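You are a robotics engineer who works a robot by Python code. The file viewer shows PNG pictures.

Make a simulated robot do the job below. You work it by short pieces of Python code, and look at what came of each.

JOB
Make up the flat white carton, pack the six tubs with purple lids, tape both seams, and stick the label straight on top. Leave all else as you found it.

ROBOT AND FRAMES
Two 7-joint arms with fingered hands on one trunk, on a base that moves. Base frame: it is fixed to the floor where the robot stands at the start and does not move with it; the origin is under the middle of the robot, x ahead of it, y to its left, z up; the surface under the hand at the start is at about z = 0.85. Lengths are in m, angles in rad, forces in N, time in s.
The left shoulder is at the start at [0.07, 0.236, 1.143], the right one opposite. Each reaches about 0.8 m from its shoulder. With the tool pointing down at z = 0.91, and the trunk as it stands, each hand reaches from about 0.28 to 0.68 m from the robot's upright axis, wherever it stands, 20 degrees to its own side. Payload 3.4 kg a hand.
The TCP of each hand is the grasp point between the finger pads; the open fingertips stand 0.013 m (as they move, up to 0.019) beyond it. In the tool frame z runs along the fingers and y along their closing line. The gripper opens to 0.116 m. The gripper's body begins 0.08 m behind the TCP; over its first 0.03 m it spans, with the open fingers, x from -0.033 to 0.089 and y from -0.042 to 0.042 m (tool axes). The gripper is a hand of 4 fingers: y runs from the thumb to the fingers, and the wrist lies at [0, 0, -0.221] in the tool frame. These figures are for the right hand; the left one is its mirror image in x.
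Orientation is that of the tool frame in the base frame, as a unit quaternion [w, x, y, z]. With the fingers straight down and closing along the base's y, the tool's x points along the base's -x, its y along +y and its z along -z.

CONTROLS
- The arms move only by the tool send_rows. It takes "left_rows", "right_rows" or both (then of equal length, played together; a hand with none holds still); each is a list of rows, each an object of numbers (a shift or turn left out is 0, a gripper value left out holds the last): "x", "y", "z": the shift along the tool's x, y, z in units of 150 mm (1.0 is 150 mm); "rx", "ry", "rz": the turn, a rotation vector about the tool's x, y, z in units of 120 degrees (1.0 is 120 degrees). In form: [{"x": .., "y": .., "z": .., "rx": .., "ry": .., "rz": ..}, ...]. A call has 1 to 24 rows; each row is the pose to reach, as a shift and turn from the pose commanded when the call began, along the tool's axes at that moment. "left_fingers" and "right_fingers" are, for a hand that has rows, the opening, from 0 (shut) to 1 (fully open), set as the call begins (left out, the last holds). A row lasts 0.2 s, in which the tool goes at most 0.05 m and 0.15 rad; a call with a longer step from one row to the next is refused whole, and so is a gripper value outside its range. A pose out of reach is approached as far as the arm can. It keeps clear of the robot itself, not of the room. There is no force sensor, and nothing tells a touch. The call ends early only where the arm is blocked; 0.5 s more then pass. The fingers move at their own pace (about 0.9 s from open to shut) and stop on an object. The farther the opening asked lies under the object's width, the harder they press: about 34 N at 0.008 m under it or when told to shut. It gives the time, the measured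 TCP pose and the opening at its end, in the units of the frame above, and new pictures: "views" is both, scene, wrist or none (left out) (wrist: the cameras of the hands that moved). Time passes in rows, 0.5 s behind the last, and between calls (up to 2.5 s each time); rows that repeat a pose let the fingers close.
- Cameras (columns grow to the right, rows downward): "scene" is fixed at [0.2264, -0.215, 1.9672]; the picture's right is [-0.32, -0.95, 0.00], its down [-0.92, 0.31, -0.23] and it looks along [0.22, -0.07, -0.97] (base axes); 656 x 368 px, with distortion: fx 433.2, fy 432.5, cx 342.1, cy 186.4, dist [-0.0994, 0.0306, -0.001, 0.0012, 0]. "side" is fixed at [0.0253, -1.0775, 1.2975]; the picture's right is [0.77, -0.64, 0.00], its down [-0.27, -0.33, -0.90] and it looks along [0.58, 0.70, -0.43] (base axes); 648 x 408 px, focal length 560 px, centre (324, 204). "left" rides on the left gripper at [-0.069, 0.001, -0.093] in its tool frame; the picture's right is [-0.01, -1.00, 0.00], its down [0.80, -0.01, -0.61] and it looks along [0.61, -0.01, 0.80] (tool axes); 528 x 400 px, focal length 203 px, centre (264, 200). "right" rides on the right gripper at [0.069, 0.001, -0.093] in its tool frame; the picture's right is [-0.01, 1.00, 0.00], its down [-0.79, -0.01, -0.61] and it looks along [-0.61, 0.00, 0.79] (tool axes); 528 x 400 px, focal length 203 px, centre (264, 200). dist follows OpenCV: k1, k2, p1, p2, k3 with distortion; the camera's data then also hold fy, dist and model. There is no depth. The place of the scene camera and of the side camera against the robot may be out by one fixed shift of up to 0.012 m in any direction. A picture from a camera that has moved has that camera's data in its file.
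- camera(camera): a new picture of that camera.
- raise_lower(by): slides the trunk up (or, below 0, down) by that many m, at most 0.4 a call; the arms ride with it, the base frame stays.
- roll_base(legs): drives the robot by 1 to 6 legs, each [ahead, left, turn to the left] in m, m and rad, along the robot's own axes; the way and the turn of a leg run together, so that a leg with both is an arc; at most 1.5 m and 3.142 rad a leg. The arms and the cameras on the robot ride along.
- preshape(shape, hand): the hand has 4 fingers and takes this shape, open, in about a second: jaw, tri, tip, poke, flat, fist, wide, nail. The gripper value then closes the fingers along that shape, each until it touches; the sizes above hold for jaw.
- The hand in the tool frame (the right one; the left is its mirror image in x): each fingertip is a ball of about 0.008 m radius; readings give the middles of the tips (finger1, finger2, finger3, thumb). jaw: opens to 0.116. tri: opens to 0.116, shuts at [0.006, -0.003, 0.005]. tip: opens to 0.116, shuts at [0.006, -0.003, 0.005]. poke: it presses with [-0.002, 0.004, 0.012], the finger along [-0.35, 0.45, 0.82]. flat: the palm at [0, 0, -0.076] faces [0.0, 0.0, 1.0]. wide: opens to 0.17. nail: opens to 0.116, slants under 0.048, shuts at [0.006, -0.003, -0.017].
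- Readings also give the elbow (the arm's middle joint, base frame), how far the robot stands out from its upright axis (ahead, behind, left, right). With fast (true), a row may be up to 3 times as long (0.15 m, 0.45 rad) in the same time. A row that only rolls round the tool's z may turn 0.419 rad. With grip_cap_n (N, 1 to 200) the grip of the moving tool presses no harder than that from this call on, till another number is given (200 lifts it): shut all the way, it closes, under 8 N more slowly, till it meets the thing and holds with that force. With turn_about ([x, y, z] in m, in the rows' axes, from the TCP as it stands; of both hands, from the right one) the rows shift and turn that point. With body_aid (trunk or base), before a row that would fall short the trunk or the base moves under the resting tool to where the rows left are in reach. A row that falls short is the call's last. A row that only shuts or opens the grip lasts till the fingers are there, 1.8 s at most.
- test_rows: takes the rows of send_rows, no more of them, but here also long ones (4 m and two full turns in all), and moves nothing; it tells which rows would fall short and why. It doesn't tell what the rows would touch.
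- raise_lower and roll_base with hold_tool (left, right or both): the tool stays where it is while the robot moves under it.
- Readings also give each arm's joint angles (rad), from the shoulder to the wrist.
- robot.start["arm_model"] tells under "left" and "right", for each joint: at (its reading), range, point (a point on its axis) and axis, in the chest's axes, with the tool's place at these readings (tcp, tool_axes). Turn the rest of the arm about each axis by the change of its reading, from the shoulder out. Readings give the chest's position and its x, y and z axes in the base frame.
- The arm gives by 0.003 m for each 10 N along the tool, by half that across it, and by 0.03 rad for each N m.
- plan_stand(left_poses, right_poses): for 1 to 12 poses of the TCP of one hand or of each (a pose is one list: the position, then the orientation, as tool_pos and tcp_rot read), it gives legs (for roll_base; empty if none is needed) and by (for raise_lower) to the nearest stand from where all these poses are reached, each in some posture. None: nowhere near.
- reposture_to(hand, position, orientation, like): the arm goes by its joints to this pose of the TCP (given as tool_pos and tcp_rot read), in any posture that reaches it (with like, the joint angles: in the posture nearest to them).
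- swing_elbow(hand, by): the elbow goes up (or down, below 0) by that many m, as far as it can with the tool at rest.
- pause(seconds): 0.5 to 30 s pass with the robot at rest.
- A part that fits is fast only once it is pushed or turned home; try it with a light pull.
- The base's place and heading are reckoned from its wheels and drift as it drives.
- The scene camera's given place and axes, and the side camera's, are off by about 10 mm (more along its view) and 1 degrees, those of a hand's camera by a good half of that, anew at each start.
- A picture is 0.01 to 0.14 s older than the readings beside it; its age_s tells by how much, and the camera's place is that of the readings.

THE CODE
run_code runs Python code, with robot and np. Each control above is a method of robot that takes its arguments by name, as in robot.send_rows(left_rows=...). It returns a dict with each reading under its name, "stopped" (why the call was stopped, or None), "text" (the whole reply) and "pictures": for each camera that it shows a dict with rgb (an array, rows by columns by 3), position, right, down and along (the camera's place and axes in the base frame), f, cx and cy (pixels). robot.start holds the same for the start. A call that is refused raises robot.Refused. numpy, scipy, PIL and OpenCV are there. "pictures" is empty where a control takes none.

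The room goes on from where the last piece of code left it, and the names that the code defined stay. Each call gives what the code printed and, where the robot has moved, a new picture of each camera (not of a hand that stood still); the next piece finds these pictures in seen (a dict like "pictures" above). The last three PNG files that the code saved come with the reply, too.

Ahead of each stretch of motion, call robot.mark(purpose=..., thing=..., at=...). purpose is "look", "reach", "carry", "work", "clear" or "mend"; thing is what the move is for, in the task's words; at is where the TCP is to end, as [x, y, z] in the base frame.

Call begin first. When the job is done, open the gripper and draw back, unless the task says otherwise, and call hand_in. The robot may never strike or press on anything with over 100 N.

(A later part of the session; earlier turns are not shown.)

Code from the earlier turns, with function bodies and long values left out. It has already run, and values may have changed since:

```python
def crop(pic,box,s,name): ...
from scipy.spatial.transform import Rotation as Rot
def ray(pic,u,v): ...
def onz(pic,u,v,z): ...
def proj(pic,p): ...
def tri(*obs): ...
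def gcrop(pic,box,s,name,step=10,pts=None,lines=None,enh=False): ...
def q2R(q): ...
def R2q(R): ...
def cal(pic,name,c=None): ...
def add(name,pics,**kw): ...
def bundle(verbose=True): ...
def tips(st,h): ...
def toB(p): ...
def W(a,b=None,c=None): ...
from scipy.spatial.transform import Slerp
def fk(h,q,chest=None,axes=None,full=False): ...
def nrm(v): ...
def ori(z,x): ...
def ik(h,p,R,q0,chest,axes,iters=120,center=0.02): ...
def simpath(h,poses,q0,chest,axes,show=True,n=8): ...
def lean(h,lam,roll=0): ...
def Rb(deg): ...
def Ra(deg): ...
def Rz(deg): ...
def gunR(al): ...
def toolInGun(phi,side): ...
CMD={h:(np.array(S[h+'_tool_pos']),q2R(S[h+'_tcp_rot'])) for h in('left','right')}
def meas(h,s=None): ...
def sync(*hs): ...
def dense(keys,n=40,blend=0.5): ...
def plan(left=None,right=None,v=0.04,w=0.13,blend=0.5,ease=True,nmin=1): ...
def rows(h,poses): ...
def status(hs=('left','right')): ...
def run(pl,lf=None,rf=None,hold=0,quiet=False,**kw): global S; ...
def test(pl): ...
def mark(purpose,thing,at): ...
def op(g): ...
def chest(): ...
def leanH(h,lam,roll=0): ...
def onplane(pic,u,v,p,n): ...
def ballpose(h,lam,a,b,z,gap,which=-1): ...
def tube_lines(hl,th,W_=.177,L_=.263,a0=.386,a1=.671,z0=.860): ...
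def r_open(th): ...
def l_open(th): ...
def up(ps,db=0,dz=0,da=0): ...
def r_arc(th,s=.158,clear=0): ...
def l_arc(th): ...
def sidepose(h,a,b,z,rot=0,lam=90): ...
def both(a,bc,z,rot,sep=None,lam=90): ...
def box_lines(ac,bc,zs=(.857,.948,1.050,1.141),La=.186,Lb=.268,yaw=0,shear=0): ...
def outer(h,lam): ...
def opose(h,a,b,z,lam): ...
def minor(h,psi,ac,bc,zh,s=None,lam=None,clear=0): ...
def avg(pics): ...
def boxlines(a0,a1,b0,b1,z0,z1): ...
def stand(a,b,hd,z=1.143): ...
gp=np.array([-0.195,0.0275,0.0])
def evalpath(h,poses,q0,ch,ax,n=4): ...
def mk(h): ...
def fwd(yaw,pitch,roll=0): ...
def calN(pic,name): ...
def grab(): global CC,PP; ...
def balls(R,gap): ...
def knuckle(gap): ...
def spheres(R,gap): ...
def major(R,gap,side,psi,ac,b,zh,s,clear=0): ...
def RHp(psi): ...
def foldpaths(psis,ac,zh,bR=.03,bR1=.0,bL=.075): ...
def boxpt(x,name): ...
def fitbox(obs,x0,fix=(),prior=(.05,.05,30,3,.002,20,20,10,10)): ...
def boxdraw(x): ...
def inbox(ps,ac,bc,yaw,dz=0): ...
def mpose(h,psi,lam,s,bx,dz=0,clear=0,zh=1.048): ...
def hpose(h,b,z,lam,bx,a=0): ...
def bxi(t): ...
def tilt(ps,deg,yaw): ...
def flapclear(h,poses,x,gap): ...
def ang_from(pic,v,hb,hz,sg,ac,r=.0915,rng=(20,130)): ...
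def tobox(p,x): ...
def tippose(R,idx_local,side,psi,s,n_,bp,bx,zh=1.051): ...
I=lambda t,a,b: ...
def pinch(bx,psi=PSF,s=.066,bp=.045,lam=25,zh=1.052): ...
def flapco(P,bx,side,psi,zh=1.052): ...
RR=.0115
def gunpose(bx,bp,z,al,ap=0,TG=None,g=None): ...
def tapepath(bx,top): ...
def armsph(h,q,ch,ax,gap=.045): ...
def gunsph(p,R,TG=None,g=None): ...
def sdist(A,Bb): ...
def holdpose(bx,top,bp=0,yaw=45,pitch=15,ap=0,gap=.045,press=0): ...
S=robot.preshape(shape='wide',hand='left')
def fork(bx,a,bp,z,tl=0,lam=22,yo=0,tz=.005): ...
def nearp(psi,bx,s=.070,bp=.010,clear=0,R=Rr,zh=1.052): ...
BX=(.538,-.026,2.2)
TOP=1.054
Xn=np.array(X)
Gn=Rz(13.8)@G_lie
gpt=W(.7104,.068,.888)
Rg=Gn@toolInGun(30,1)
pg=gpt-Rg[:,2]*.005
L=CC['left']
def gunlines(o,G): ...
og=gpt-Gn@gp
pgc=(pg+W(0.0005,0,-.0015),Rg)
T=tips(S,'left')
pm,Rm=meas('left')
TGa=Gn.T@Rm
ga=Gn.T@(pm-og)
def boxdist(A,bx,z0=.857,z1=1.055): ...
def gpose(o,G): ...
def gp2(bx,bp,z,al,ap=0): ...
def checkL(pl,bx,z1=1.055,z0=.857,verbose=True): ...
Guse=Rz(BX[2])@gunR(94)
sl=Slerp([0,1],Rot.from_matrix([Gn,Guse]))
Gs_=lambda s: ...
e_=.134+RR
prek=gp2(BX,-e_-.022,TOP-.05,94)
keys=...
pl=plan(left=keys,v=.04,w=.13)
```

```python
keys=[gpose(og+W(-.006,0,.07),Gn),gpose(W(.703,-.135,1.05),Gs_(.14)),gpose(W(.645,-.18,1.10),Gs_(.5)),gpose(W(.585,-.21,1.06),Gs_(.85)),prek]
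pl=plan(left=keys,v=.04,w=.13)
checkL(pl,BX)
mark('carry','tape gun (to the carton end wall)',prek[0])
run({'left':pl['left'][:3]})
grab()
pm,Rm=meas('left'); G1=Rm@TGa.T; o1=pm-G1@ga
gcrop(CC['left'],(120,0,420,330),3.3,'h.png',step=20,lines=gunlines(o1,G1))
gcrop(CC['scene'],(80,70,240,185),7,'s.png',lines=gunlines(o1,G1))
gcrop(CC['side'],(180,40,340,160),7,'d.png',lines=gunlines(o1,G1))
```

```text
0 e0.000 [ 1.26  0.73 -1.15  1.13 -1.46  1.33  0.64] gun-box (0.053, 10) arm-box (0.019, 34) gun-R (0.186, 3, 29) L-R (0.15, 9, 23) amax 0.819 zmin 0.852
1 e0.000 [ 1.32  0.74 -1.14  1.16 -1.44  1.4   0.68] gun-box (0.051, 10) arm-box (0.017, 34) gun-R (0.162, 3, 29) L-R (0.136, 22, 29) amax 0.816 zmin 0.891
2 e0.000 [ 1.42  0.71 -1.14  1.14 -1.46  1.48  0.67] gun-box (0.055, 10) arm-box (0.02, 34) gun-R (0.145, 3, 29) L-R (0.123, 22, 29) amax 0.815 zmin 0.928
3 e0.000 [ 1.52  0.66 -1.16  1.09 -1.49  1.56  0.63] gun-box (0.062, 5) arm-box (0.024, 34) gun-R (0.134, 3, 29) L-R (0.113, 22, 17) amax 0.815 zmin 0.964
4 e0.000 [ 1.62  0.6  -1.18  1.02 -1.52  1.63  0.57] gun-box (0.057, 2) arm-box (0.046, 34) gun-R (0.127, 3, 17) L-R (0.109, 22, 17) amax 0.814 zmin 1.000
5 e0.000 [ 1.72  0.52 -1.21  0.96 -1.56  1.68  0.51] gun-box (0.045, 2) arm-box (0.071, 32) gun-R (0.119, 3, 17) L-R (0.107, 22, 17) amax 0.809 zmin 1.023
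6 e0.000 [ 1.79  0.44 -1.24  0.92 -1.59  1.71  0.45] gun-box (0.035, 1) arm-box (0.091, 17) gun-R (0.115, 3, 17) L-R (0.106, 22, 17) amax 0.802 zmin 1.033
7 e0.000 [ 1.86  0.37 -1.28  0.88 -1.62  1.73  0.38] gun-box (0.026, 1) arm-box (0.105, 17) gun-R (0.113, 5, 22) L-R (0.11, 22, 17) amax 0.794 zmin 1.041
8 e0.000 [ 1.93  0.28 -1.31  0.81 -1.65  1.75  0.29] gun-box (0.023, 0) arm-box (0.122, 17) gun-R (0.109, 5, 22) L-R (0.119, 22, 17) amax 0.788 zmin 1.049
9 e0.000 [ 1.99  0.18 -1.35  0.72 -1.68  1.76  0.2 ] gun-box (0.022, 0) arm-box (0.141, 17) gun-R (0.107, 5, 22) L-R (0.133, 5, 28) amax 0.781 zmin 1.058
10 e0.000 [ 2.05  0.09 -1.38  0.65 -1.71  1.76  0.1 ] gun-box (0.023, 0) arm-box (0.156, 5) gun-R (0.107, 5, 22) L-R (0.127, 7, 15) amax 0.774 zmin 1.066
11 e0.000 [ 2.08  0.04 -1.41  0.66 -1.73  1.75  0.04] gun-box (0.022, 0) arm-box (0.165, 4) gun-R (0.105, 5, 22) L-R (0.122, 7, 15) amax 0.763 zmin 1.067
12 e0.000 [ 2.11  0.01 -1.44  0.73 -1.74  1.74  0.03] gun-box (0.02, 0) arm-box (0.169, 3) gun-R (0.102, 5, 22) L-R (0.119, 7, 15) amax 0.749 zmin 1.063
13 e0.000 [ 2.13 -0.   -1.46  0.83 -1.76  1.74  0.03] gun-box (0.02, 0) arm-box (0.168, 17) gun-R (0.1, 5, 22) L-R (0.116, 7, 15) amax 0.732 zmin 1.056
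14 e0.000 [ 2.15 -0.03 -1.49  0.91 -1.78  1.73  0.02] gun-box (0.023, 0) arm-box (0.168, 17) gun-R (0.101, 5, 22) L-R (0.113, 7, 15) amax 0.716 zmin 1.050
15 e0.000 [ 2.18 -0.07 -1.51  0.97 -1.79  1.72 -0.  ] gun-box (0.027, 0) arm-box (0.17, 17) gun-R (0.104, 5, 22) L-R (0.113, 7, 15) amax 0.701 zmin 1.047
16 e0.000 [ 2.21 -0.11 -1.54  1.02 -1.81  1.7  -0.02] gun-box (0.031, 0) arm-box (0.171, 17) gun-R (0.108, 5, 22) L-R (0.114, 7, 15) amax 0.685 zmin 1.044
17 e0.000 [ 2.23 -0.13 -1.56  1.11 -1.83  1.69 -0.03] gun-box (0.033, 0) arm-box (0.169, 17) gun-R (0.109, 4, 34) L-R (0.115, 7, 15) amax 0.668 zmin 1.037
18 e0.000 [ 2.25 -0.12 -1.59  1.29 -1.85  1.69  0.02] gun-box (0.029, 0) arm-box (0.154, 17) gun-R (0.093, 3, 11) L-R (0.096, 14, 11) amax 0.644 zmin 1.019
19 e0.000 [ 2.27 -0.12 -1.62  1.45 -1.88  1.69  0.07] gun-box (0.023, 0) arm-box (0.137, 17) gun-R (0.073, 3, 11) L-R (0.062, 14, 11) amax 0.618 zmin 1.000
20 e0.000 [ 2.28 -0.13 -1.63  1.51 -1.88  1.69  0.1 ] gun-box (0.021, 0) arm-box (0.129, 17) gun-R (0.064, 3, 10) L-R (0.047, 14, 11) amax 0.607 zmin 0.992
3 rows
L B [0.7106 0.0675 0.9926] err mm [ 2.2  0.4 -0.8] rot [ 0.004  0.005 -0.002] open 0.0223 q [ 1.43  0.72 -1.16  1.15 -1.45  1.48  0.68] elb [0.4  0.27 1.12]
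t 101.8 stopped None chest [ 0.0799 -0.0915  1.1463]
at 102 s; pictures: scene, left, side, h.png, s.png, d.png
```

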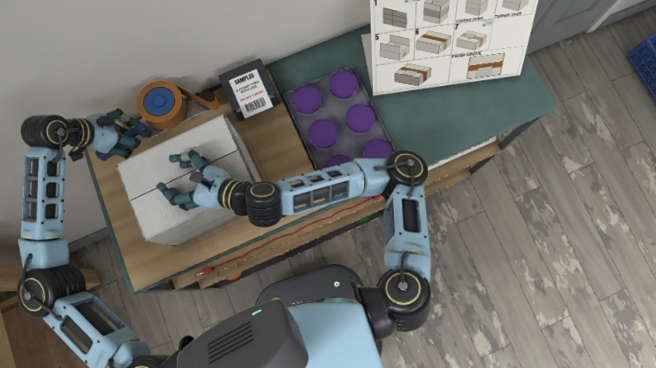

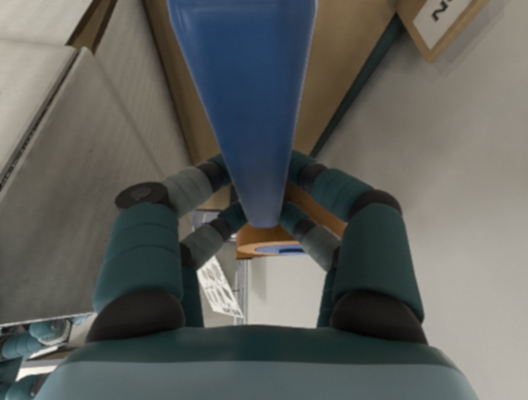

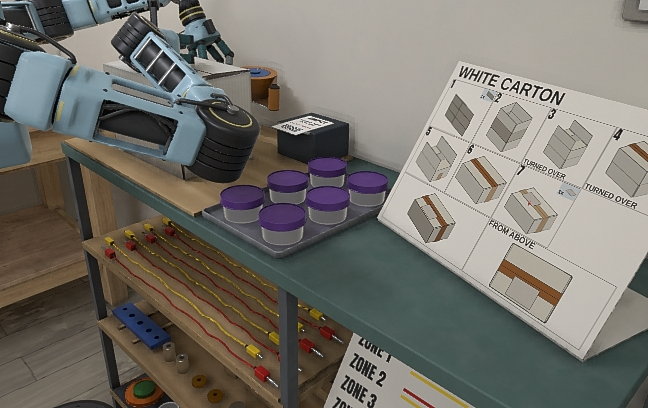

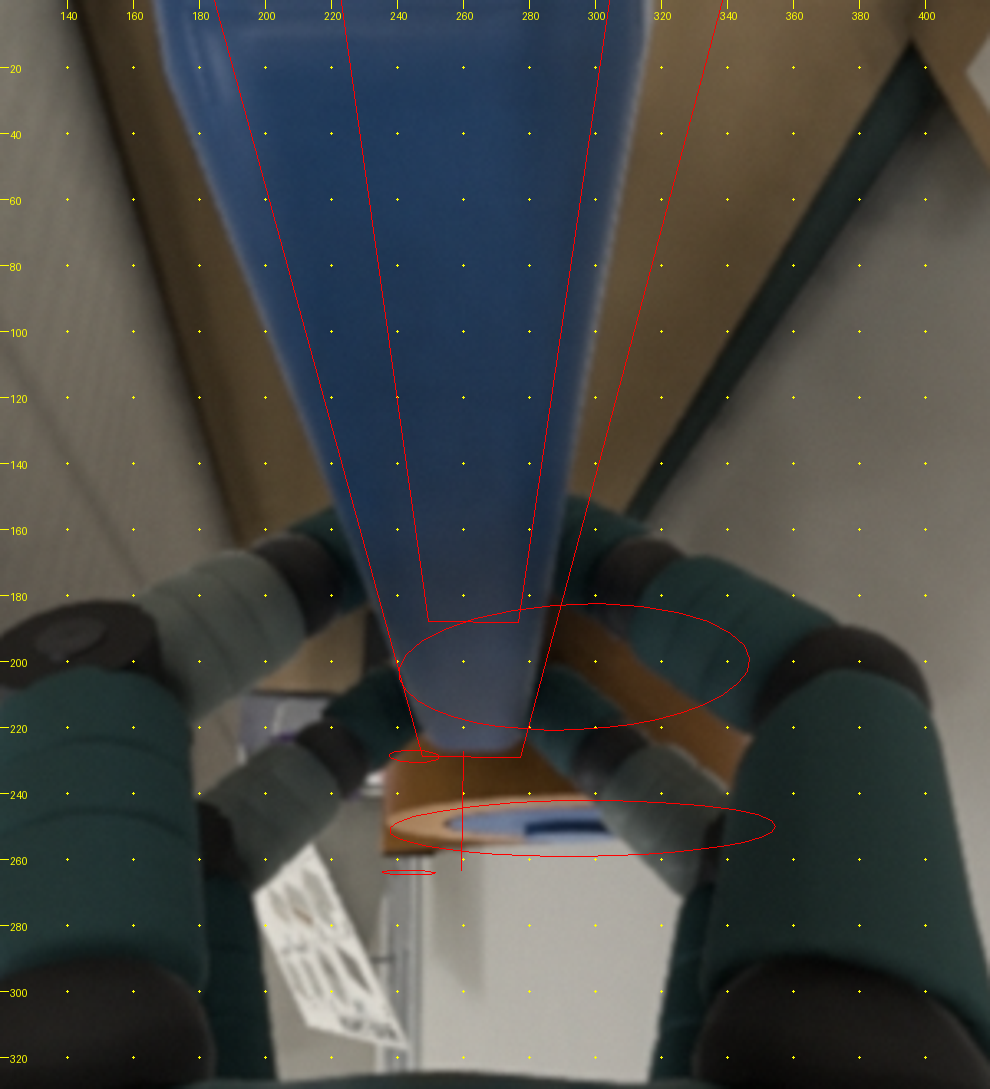

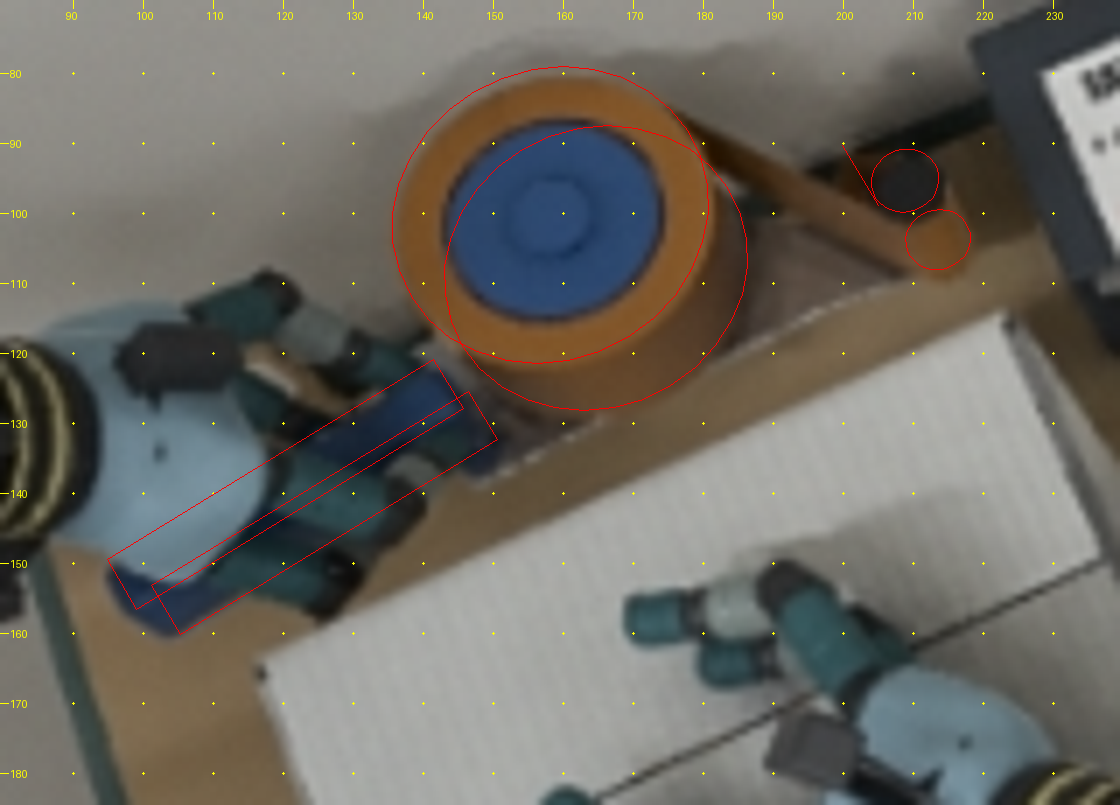

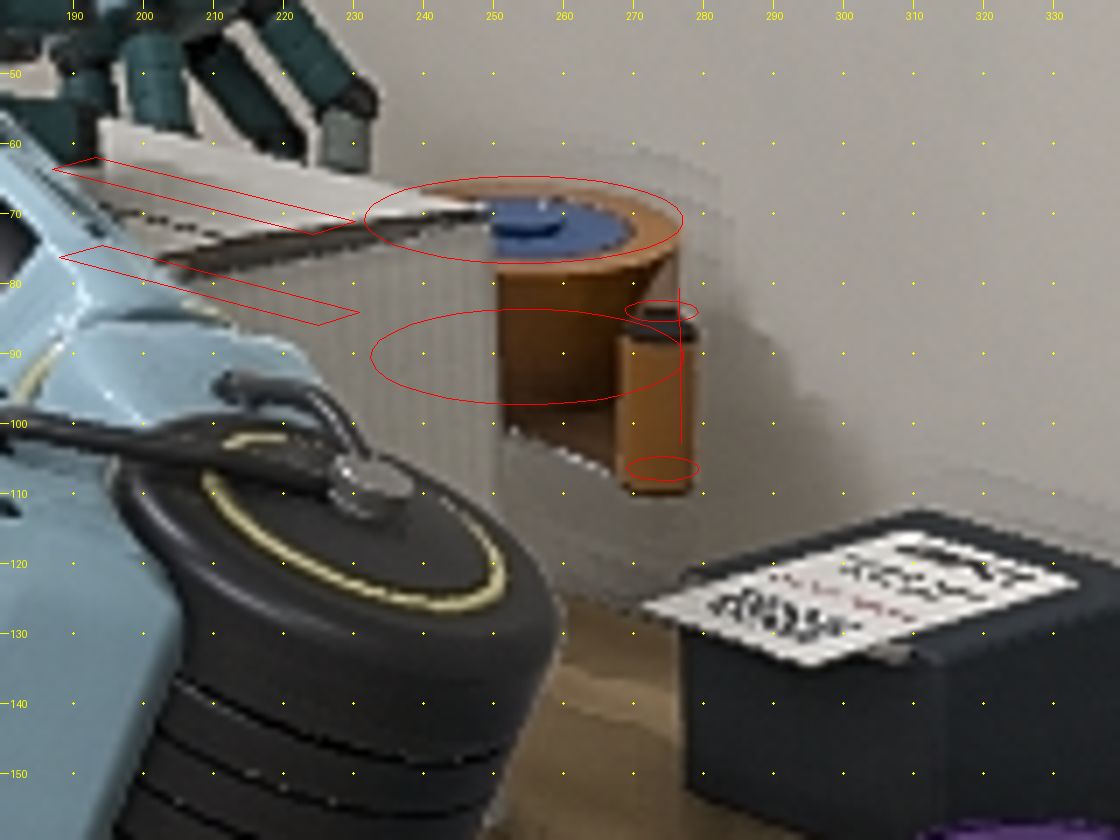

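```python
for u,v in[(148.5,138),(165,130),(185,120),(200,113),(208,109.5)]:
    q=onz(CC['scene'],u,v,o1[2]-.033); print(np.round(G1.T@(q-o1),4))
run({'left':pl['left'][3:]})
grab()
pm,Rm=meas('left'); G1=Rm@TGa.T; o1=pm-G1@ga; print(toB(o1))
gcrop(CC['left'],(120,60,420,330),3.6,'h.png',step=20,lines=gunlines(o1,G1)+boxdraw(Xn))
gcrop(CC['scene'],(170,80,330,230),7,'s.png',lines=gunlines(o1,G1)+boxdraw(Xn))
gcrop(CC['side'],(160,0,320,160),7,'d.png',lines=gunlines(o1,G1)+boxdraw(Xn))
```

```text
[-0.1811  0.0197 -0.0423]
[-0.1362  0.0138 -0.04  ]
[-0.0812  0.0075 -0.0372]
[-0.0406  0.0017 -0.035 ]
[-0.0192 -0.0019 -0.0339]
18 rows
L B [ 0.5443 -0.2371  1.2002] err mm [ 0.7 -1.6  1.9] rot [-0.009 -0.001  0.002] open 0.022 q [ 2.19 -0.13 -1.55  1.52 -1.98  1.77  0.08] elb [0.38 0.05 1.3 ]
t 105.9 stopped None chest [ 0.0788 -0.0933  1.1457]
[ 0.5453 -0.1967  1.0056]
at 106 s; pictures: scene, left, side, h.png, s.png, d.png
```

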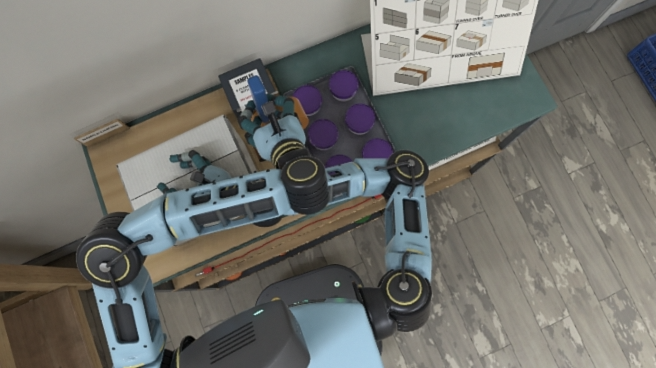

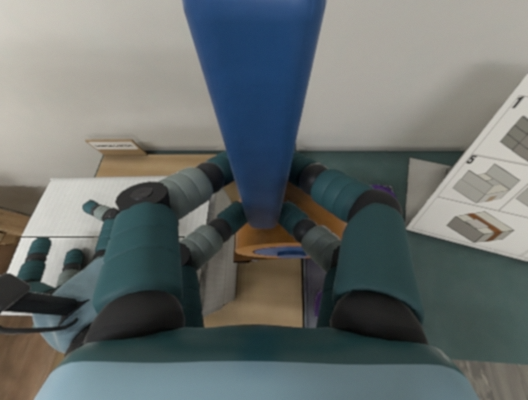

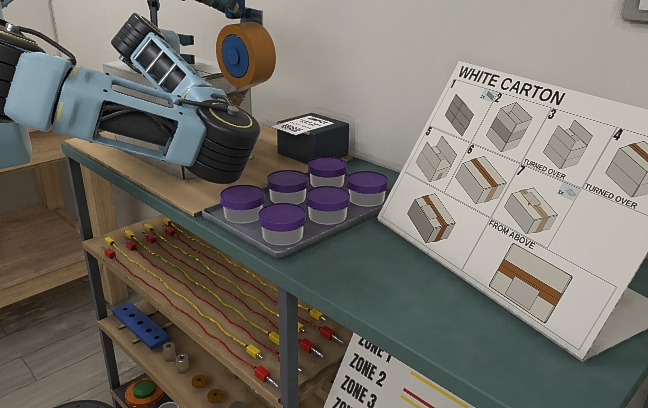

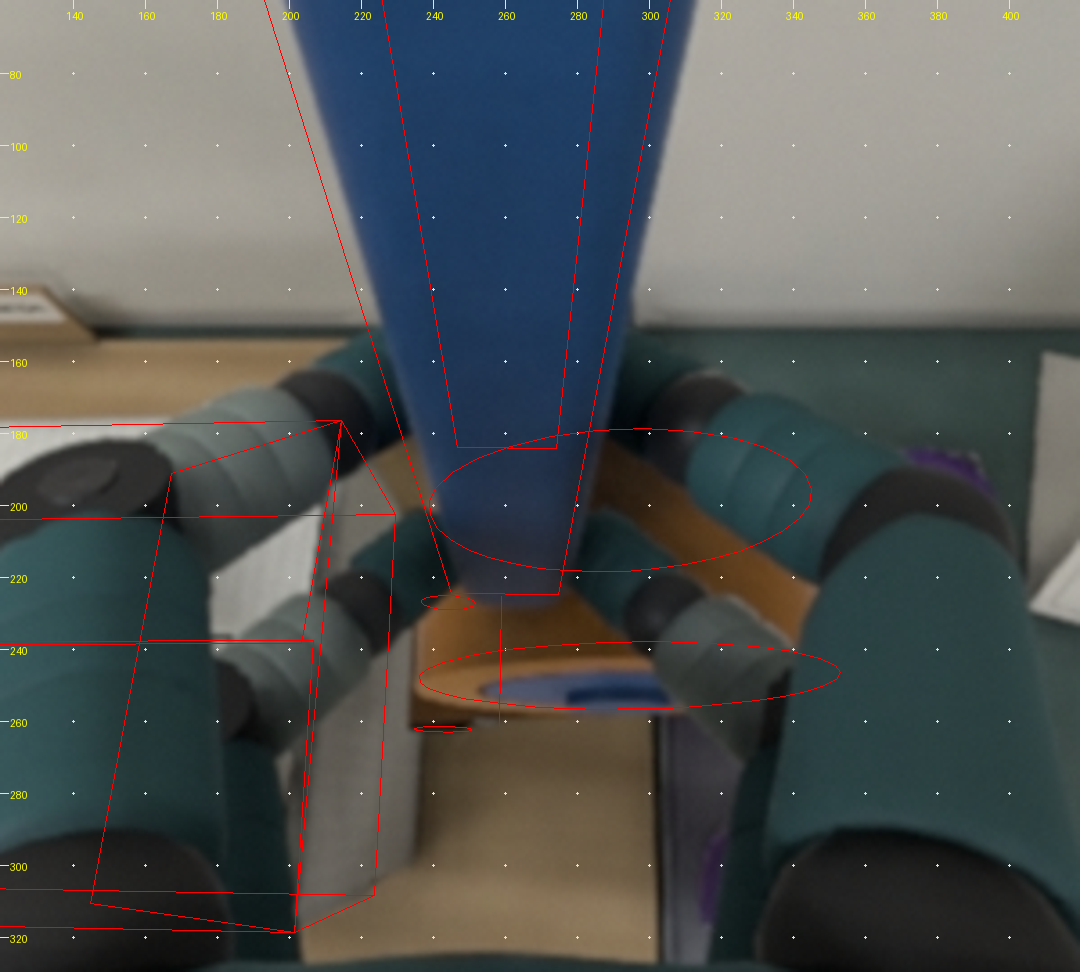

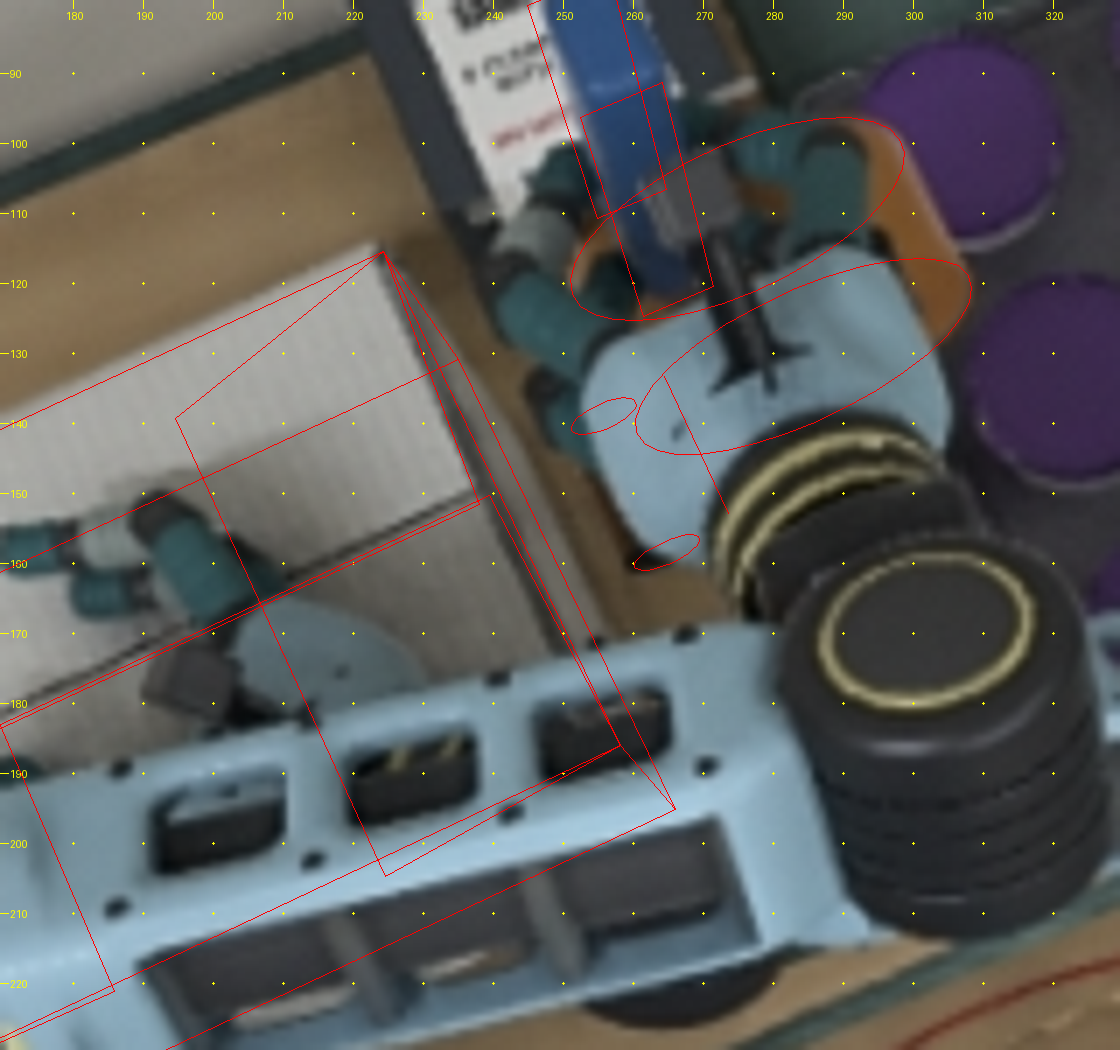

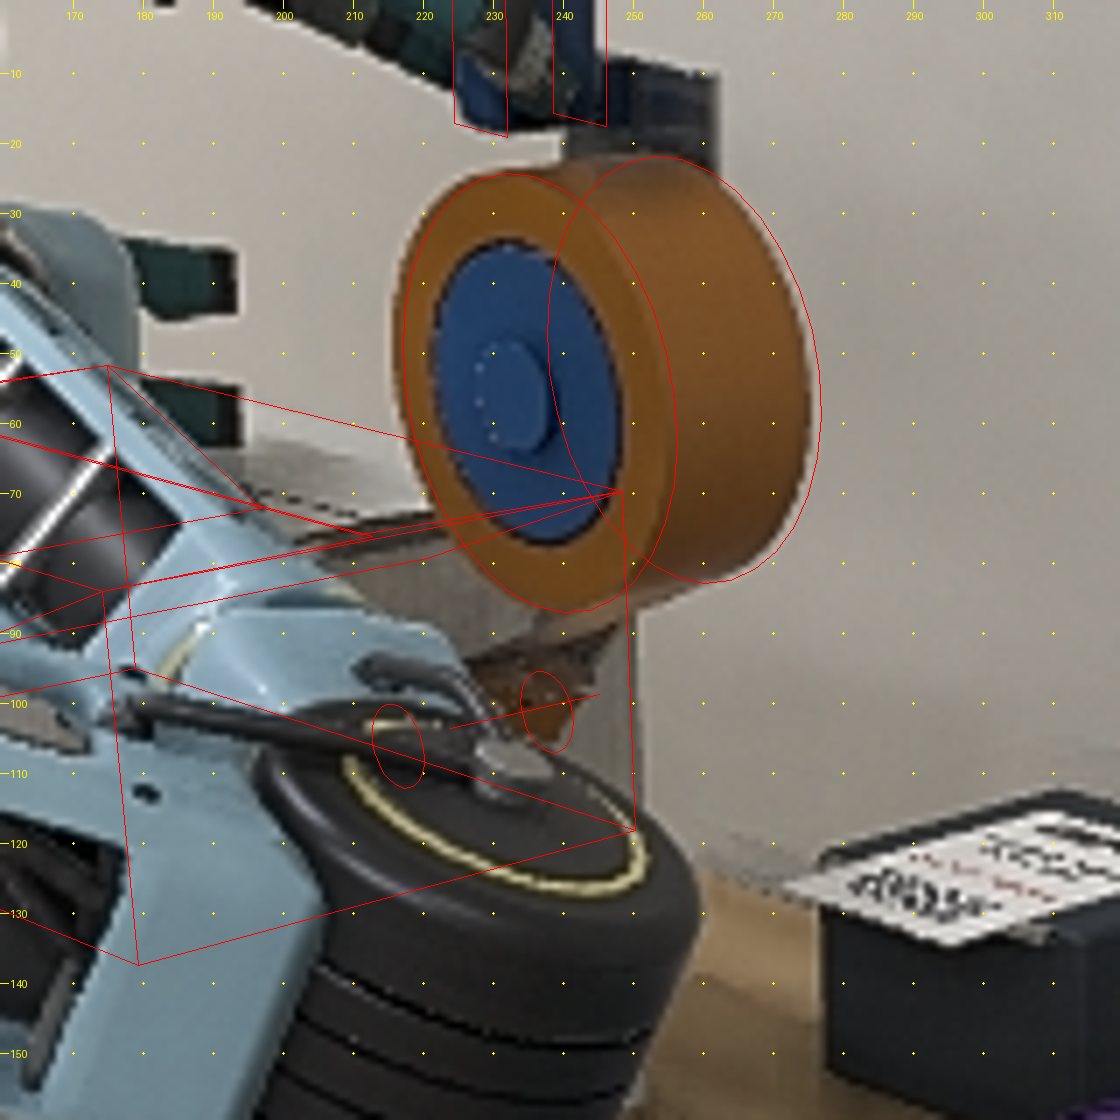

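```python
BX=(.5395,-.026,2.2)
def gunstate(show=True):
    pm,Rm=meas('left'); G1=Rm@TGa.T; o1=pm-G1@ga
    q=toB(Rz(-BX[2])@(o1-W(BX[0],BX[1],0)))
    if show: print('roller (rigid model) in box frame',np.round(q,4))
    return o1,G1
k=gp2(BX,-e_+.009,.997,95)
mark('work','tape on the bottom seam',k[0])
run(plan(left=[gp2(BX,-e_-.008,.997,95),k],v=.009,w=.1))
grab(); o1,G1=gunstate()
print(np.round(S['left_fingertips'],4))
gcrop(CC['left'],(160,160,340,330),6,'h.png',step=10,lines=gunlines(o1,G1)+boxdraw(Xn))
gcrop(CC['scene'],(170,80,330,230),7,'s.png',lines=gunlines(o1,G1)+boxdraw(Xn))
gcrop(CC['side'],(160,0,320,160),7,'d.png',lines=gunlines(o1,G1)+boxdraw(Xn))
```

```text
5 rows
L B [ 0.5433 -0.2092  1.1919] err mm [-0.6 -1.3  1.4] rot [-0.016  0.001 -0.001] open 0.0222 q [ 2.23 -0.03 -1.59  1.65 -1.93  1.74  0.12] elb [0.38 0.08 1.31]
t 107.6 stopped None chest [ 0.0763 -0.0936  1.1442]
roller (rigid model) in box frame [-0.001  -0.1409  0.9977]
[[-0.0191  0.016   0.0022]
 [ 0.0187  0.014   0.0032]
 [ 0.0192 -0.016   0.0018]
 [-0.0184 -0.0145  0.0025]]
at 108 s; pictures: scene, left, side, h.png, s.png, d.png
```

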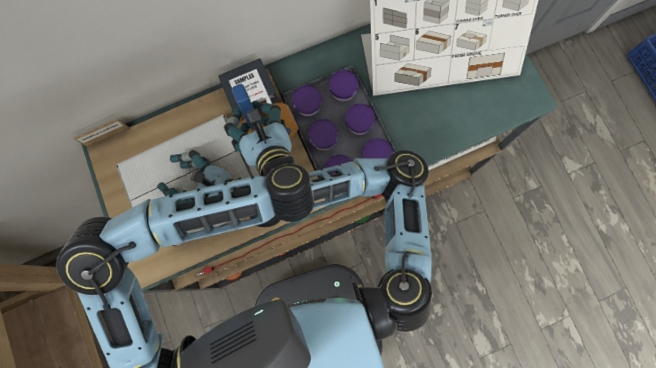

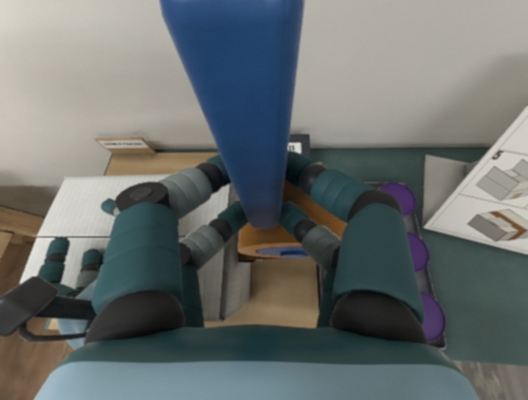

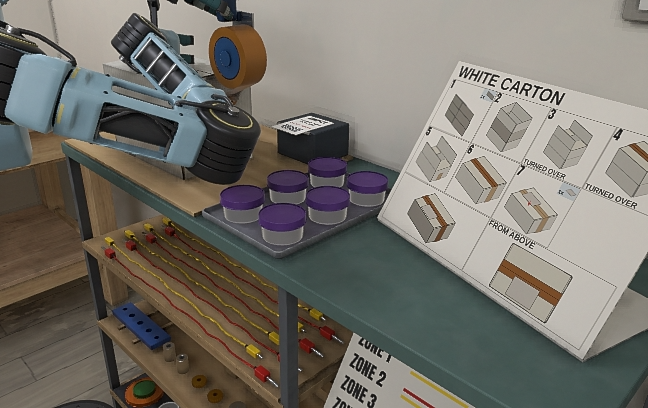

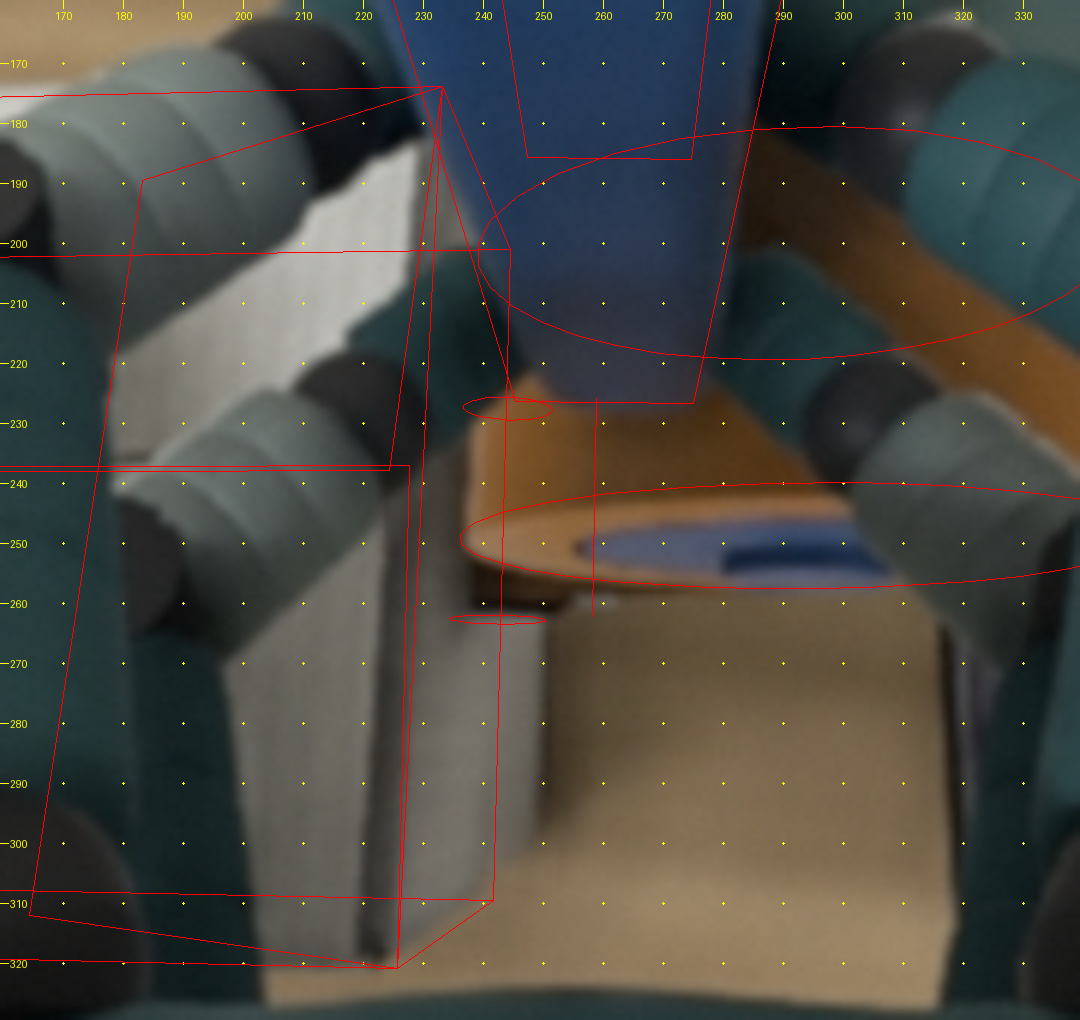

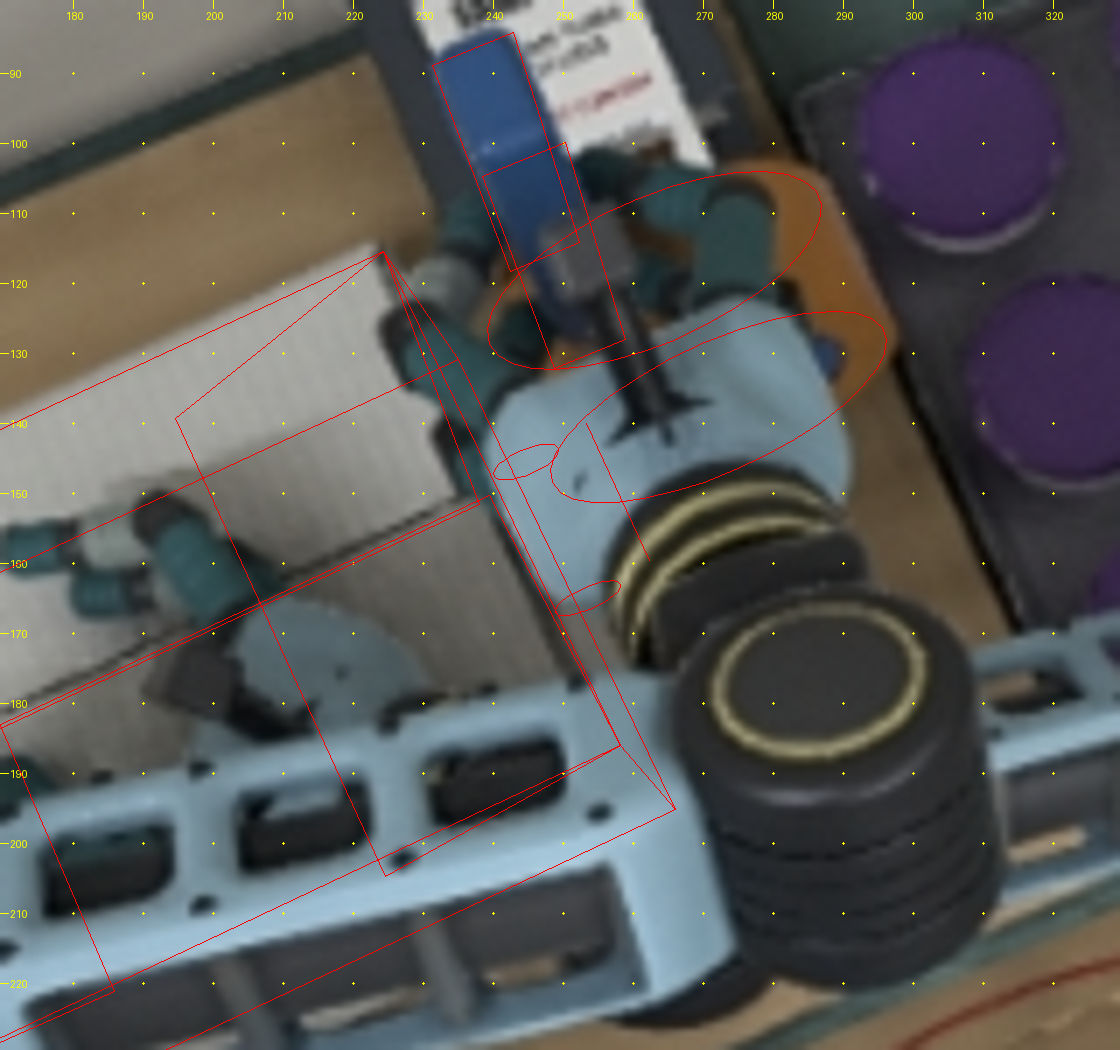

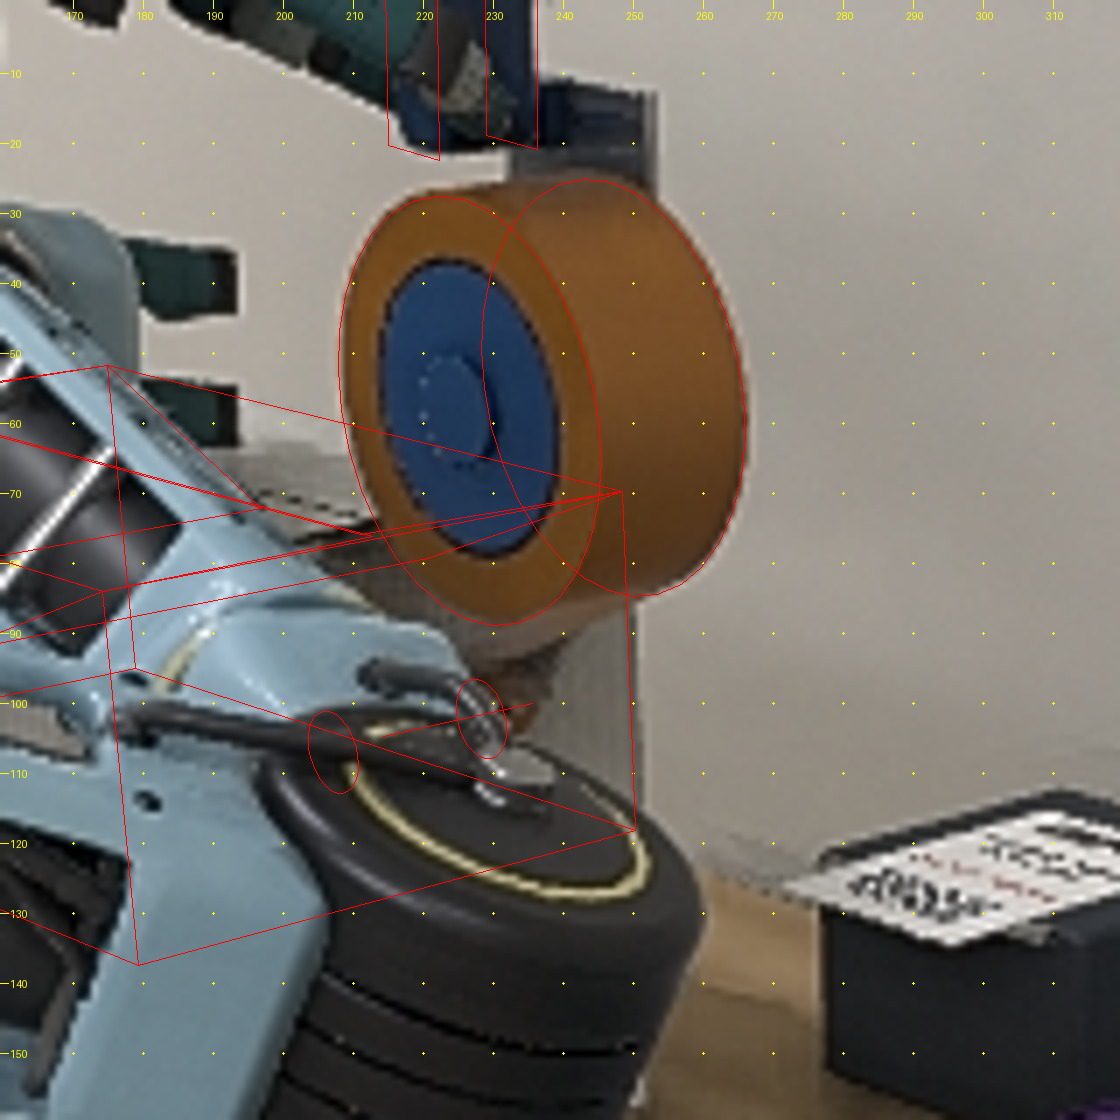

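```python
k1=gp2(BX,-e_+.022,.997,99); k2=gp2(BX,-e_+.022,1.040,99)
pl=plan(left=[k1],v=.006,w=.03); pl2={'left':pl['left']+[k1]}
CMD_=dict(CMD); CMD['left']=k1; plb=plan(left=[k2],v=.009,w=.05); CMD.update(CMD_)
pl={'left':pl2['left']+plb['left']}
r=test(pl)
run(pl)
grab(); o1,G1=gunstate()
print(np.round(S['left_fingertips'],4))
gcrop(CC['left'],(160,160,340,330),6,'h.png',step=10,lines=gunlines(o1,G1)+boxdraw(Xn))
gcrop(CC['right'],(330,100,528,400),4,'s.png',step=20,lines=gunlines(o1,G1)+boxdraw(Xn))
gcrop(CC['side'],(160,0,320,160),7,'d.png',lines=gunlines(o1,G1)+boxdraw(Xn))
```

```text
11 rows: every row is in reach
left fingertips at the last pose, as now bent (base frame): [[0.572, -0.14, 1.248], [0.552, -0.139, 1.215], [0.556, -0.169, 1.211], [0.575, -0.17, 1.242]]
11 rows
L B [ 0.5455 -0.2112  1.231 ] err mm [ 1.5 -2.9  1.1] rot [-0.028 -0.001  0.   ] open 0.0223 q [ 2.29 -0.06 -1.56  1.53 -1.89  1.78 -0.03] elb [0.37 0.07 1.32]
t 110.3 stopped None chest [ 0.0762 -0.0939  1.1441]
roller (rigid model) in box frame [ 0.0013 -0.1318  1.0396]
[[-0.0186  0.0168  0.0042]
 [ 0.0192  0.0141  0.0023]
 [ 0.019  -0.0162  0.0028]
 [-0.0188 -0.0148  0.0024]]
at 110 s; pictures: scene, left, side, h.png, s.png, d.png
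```

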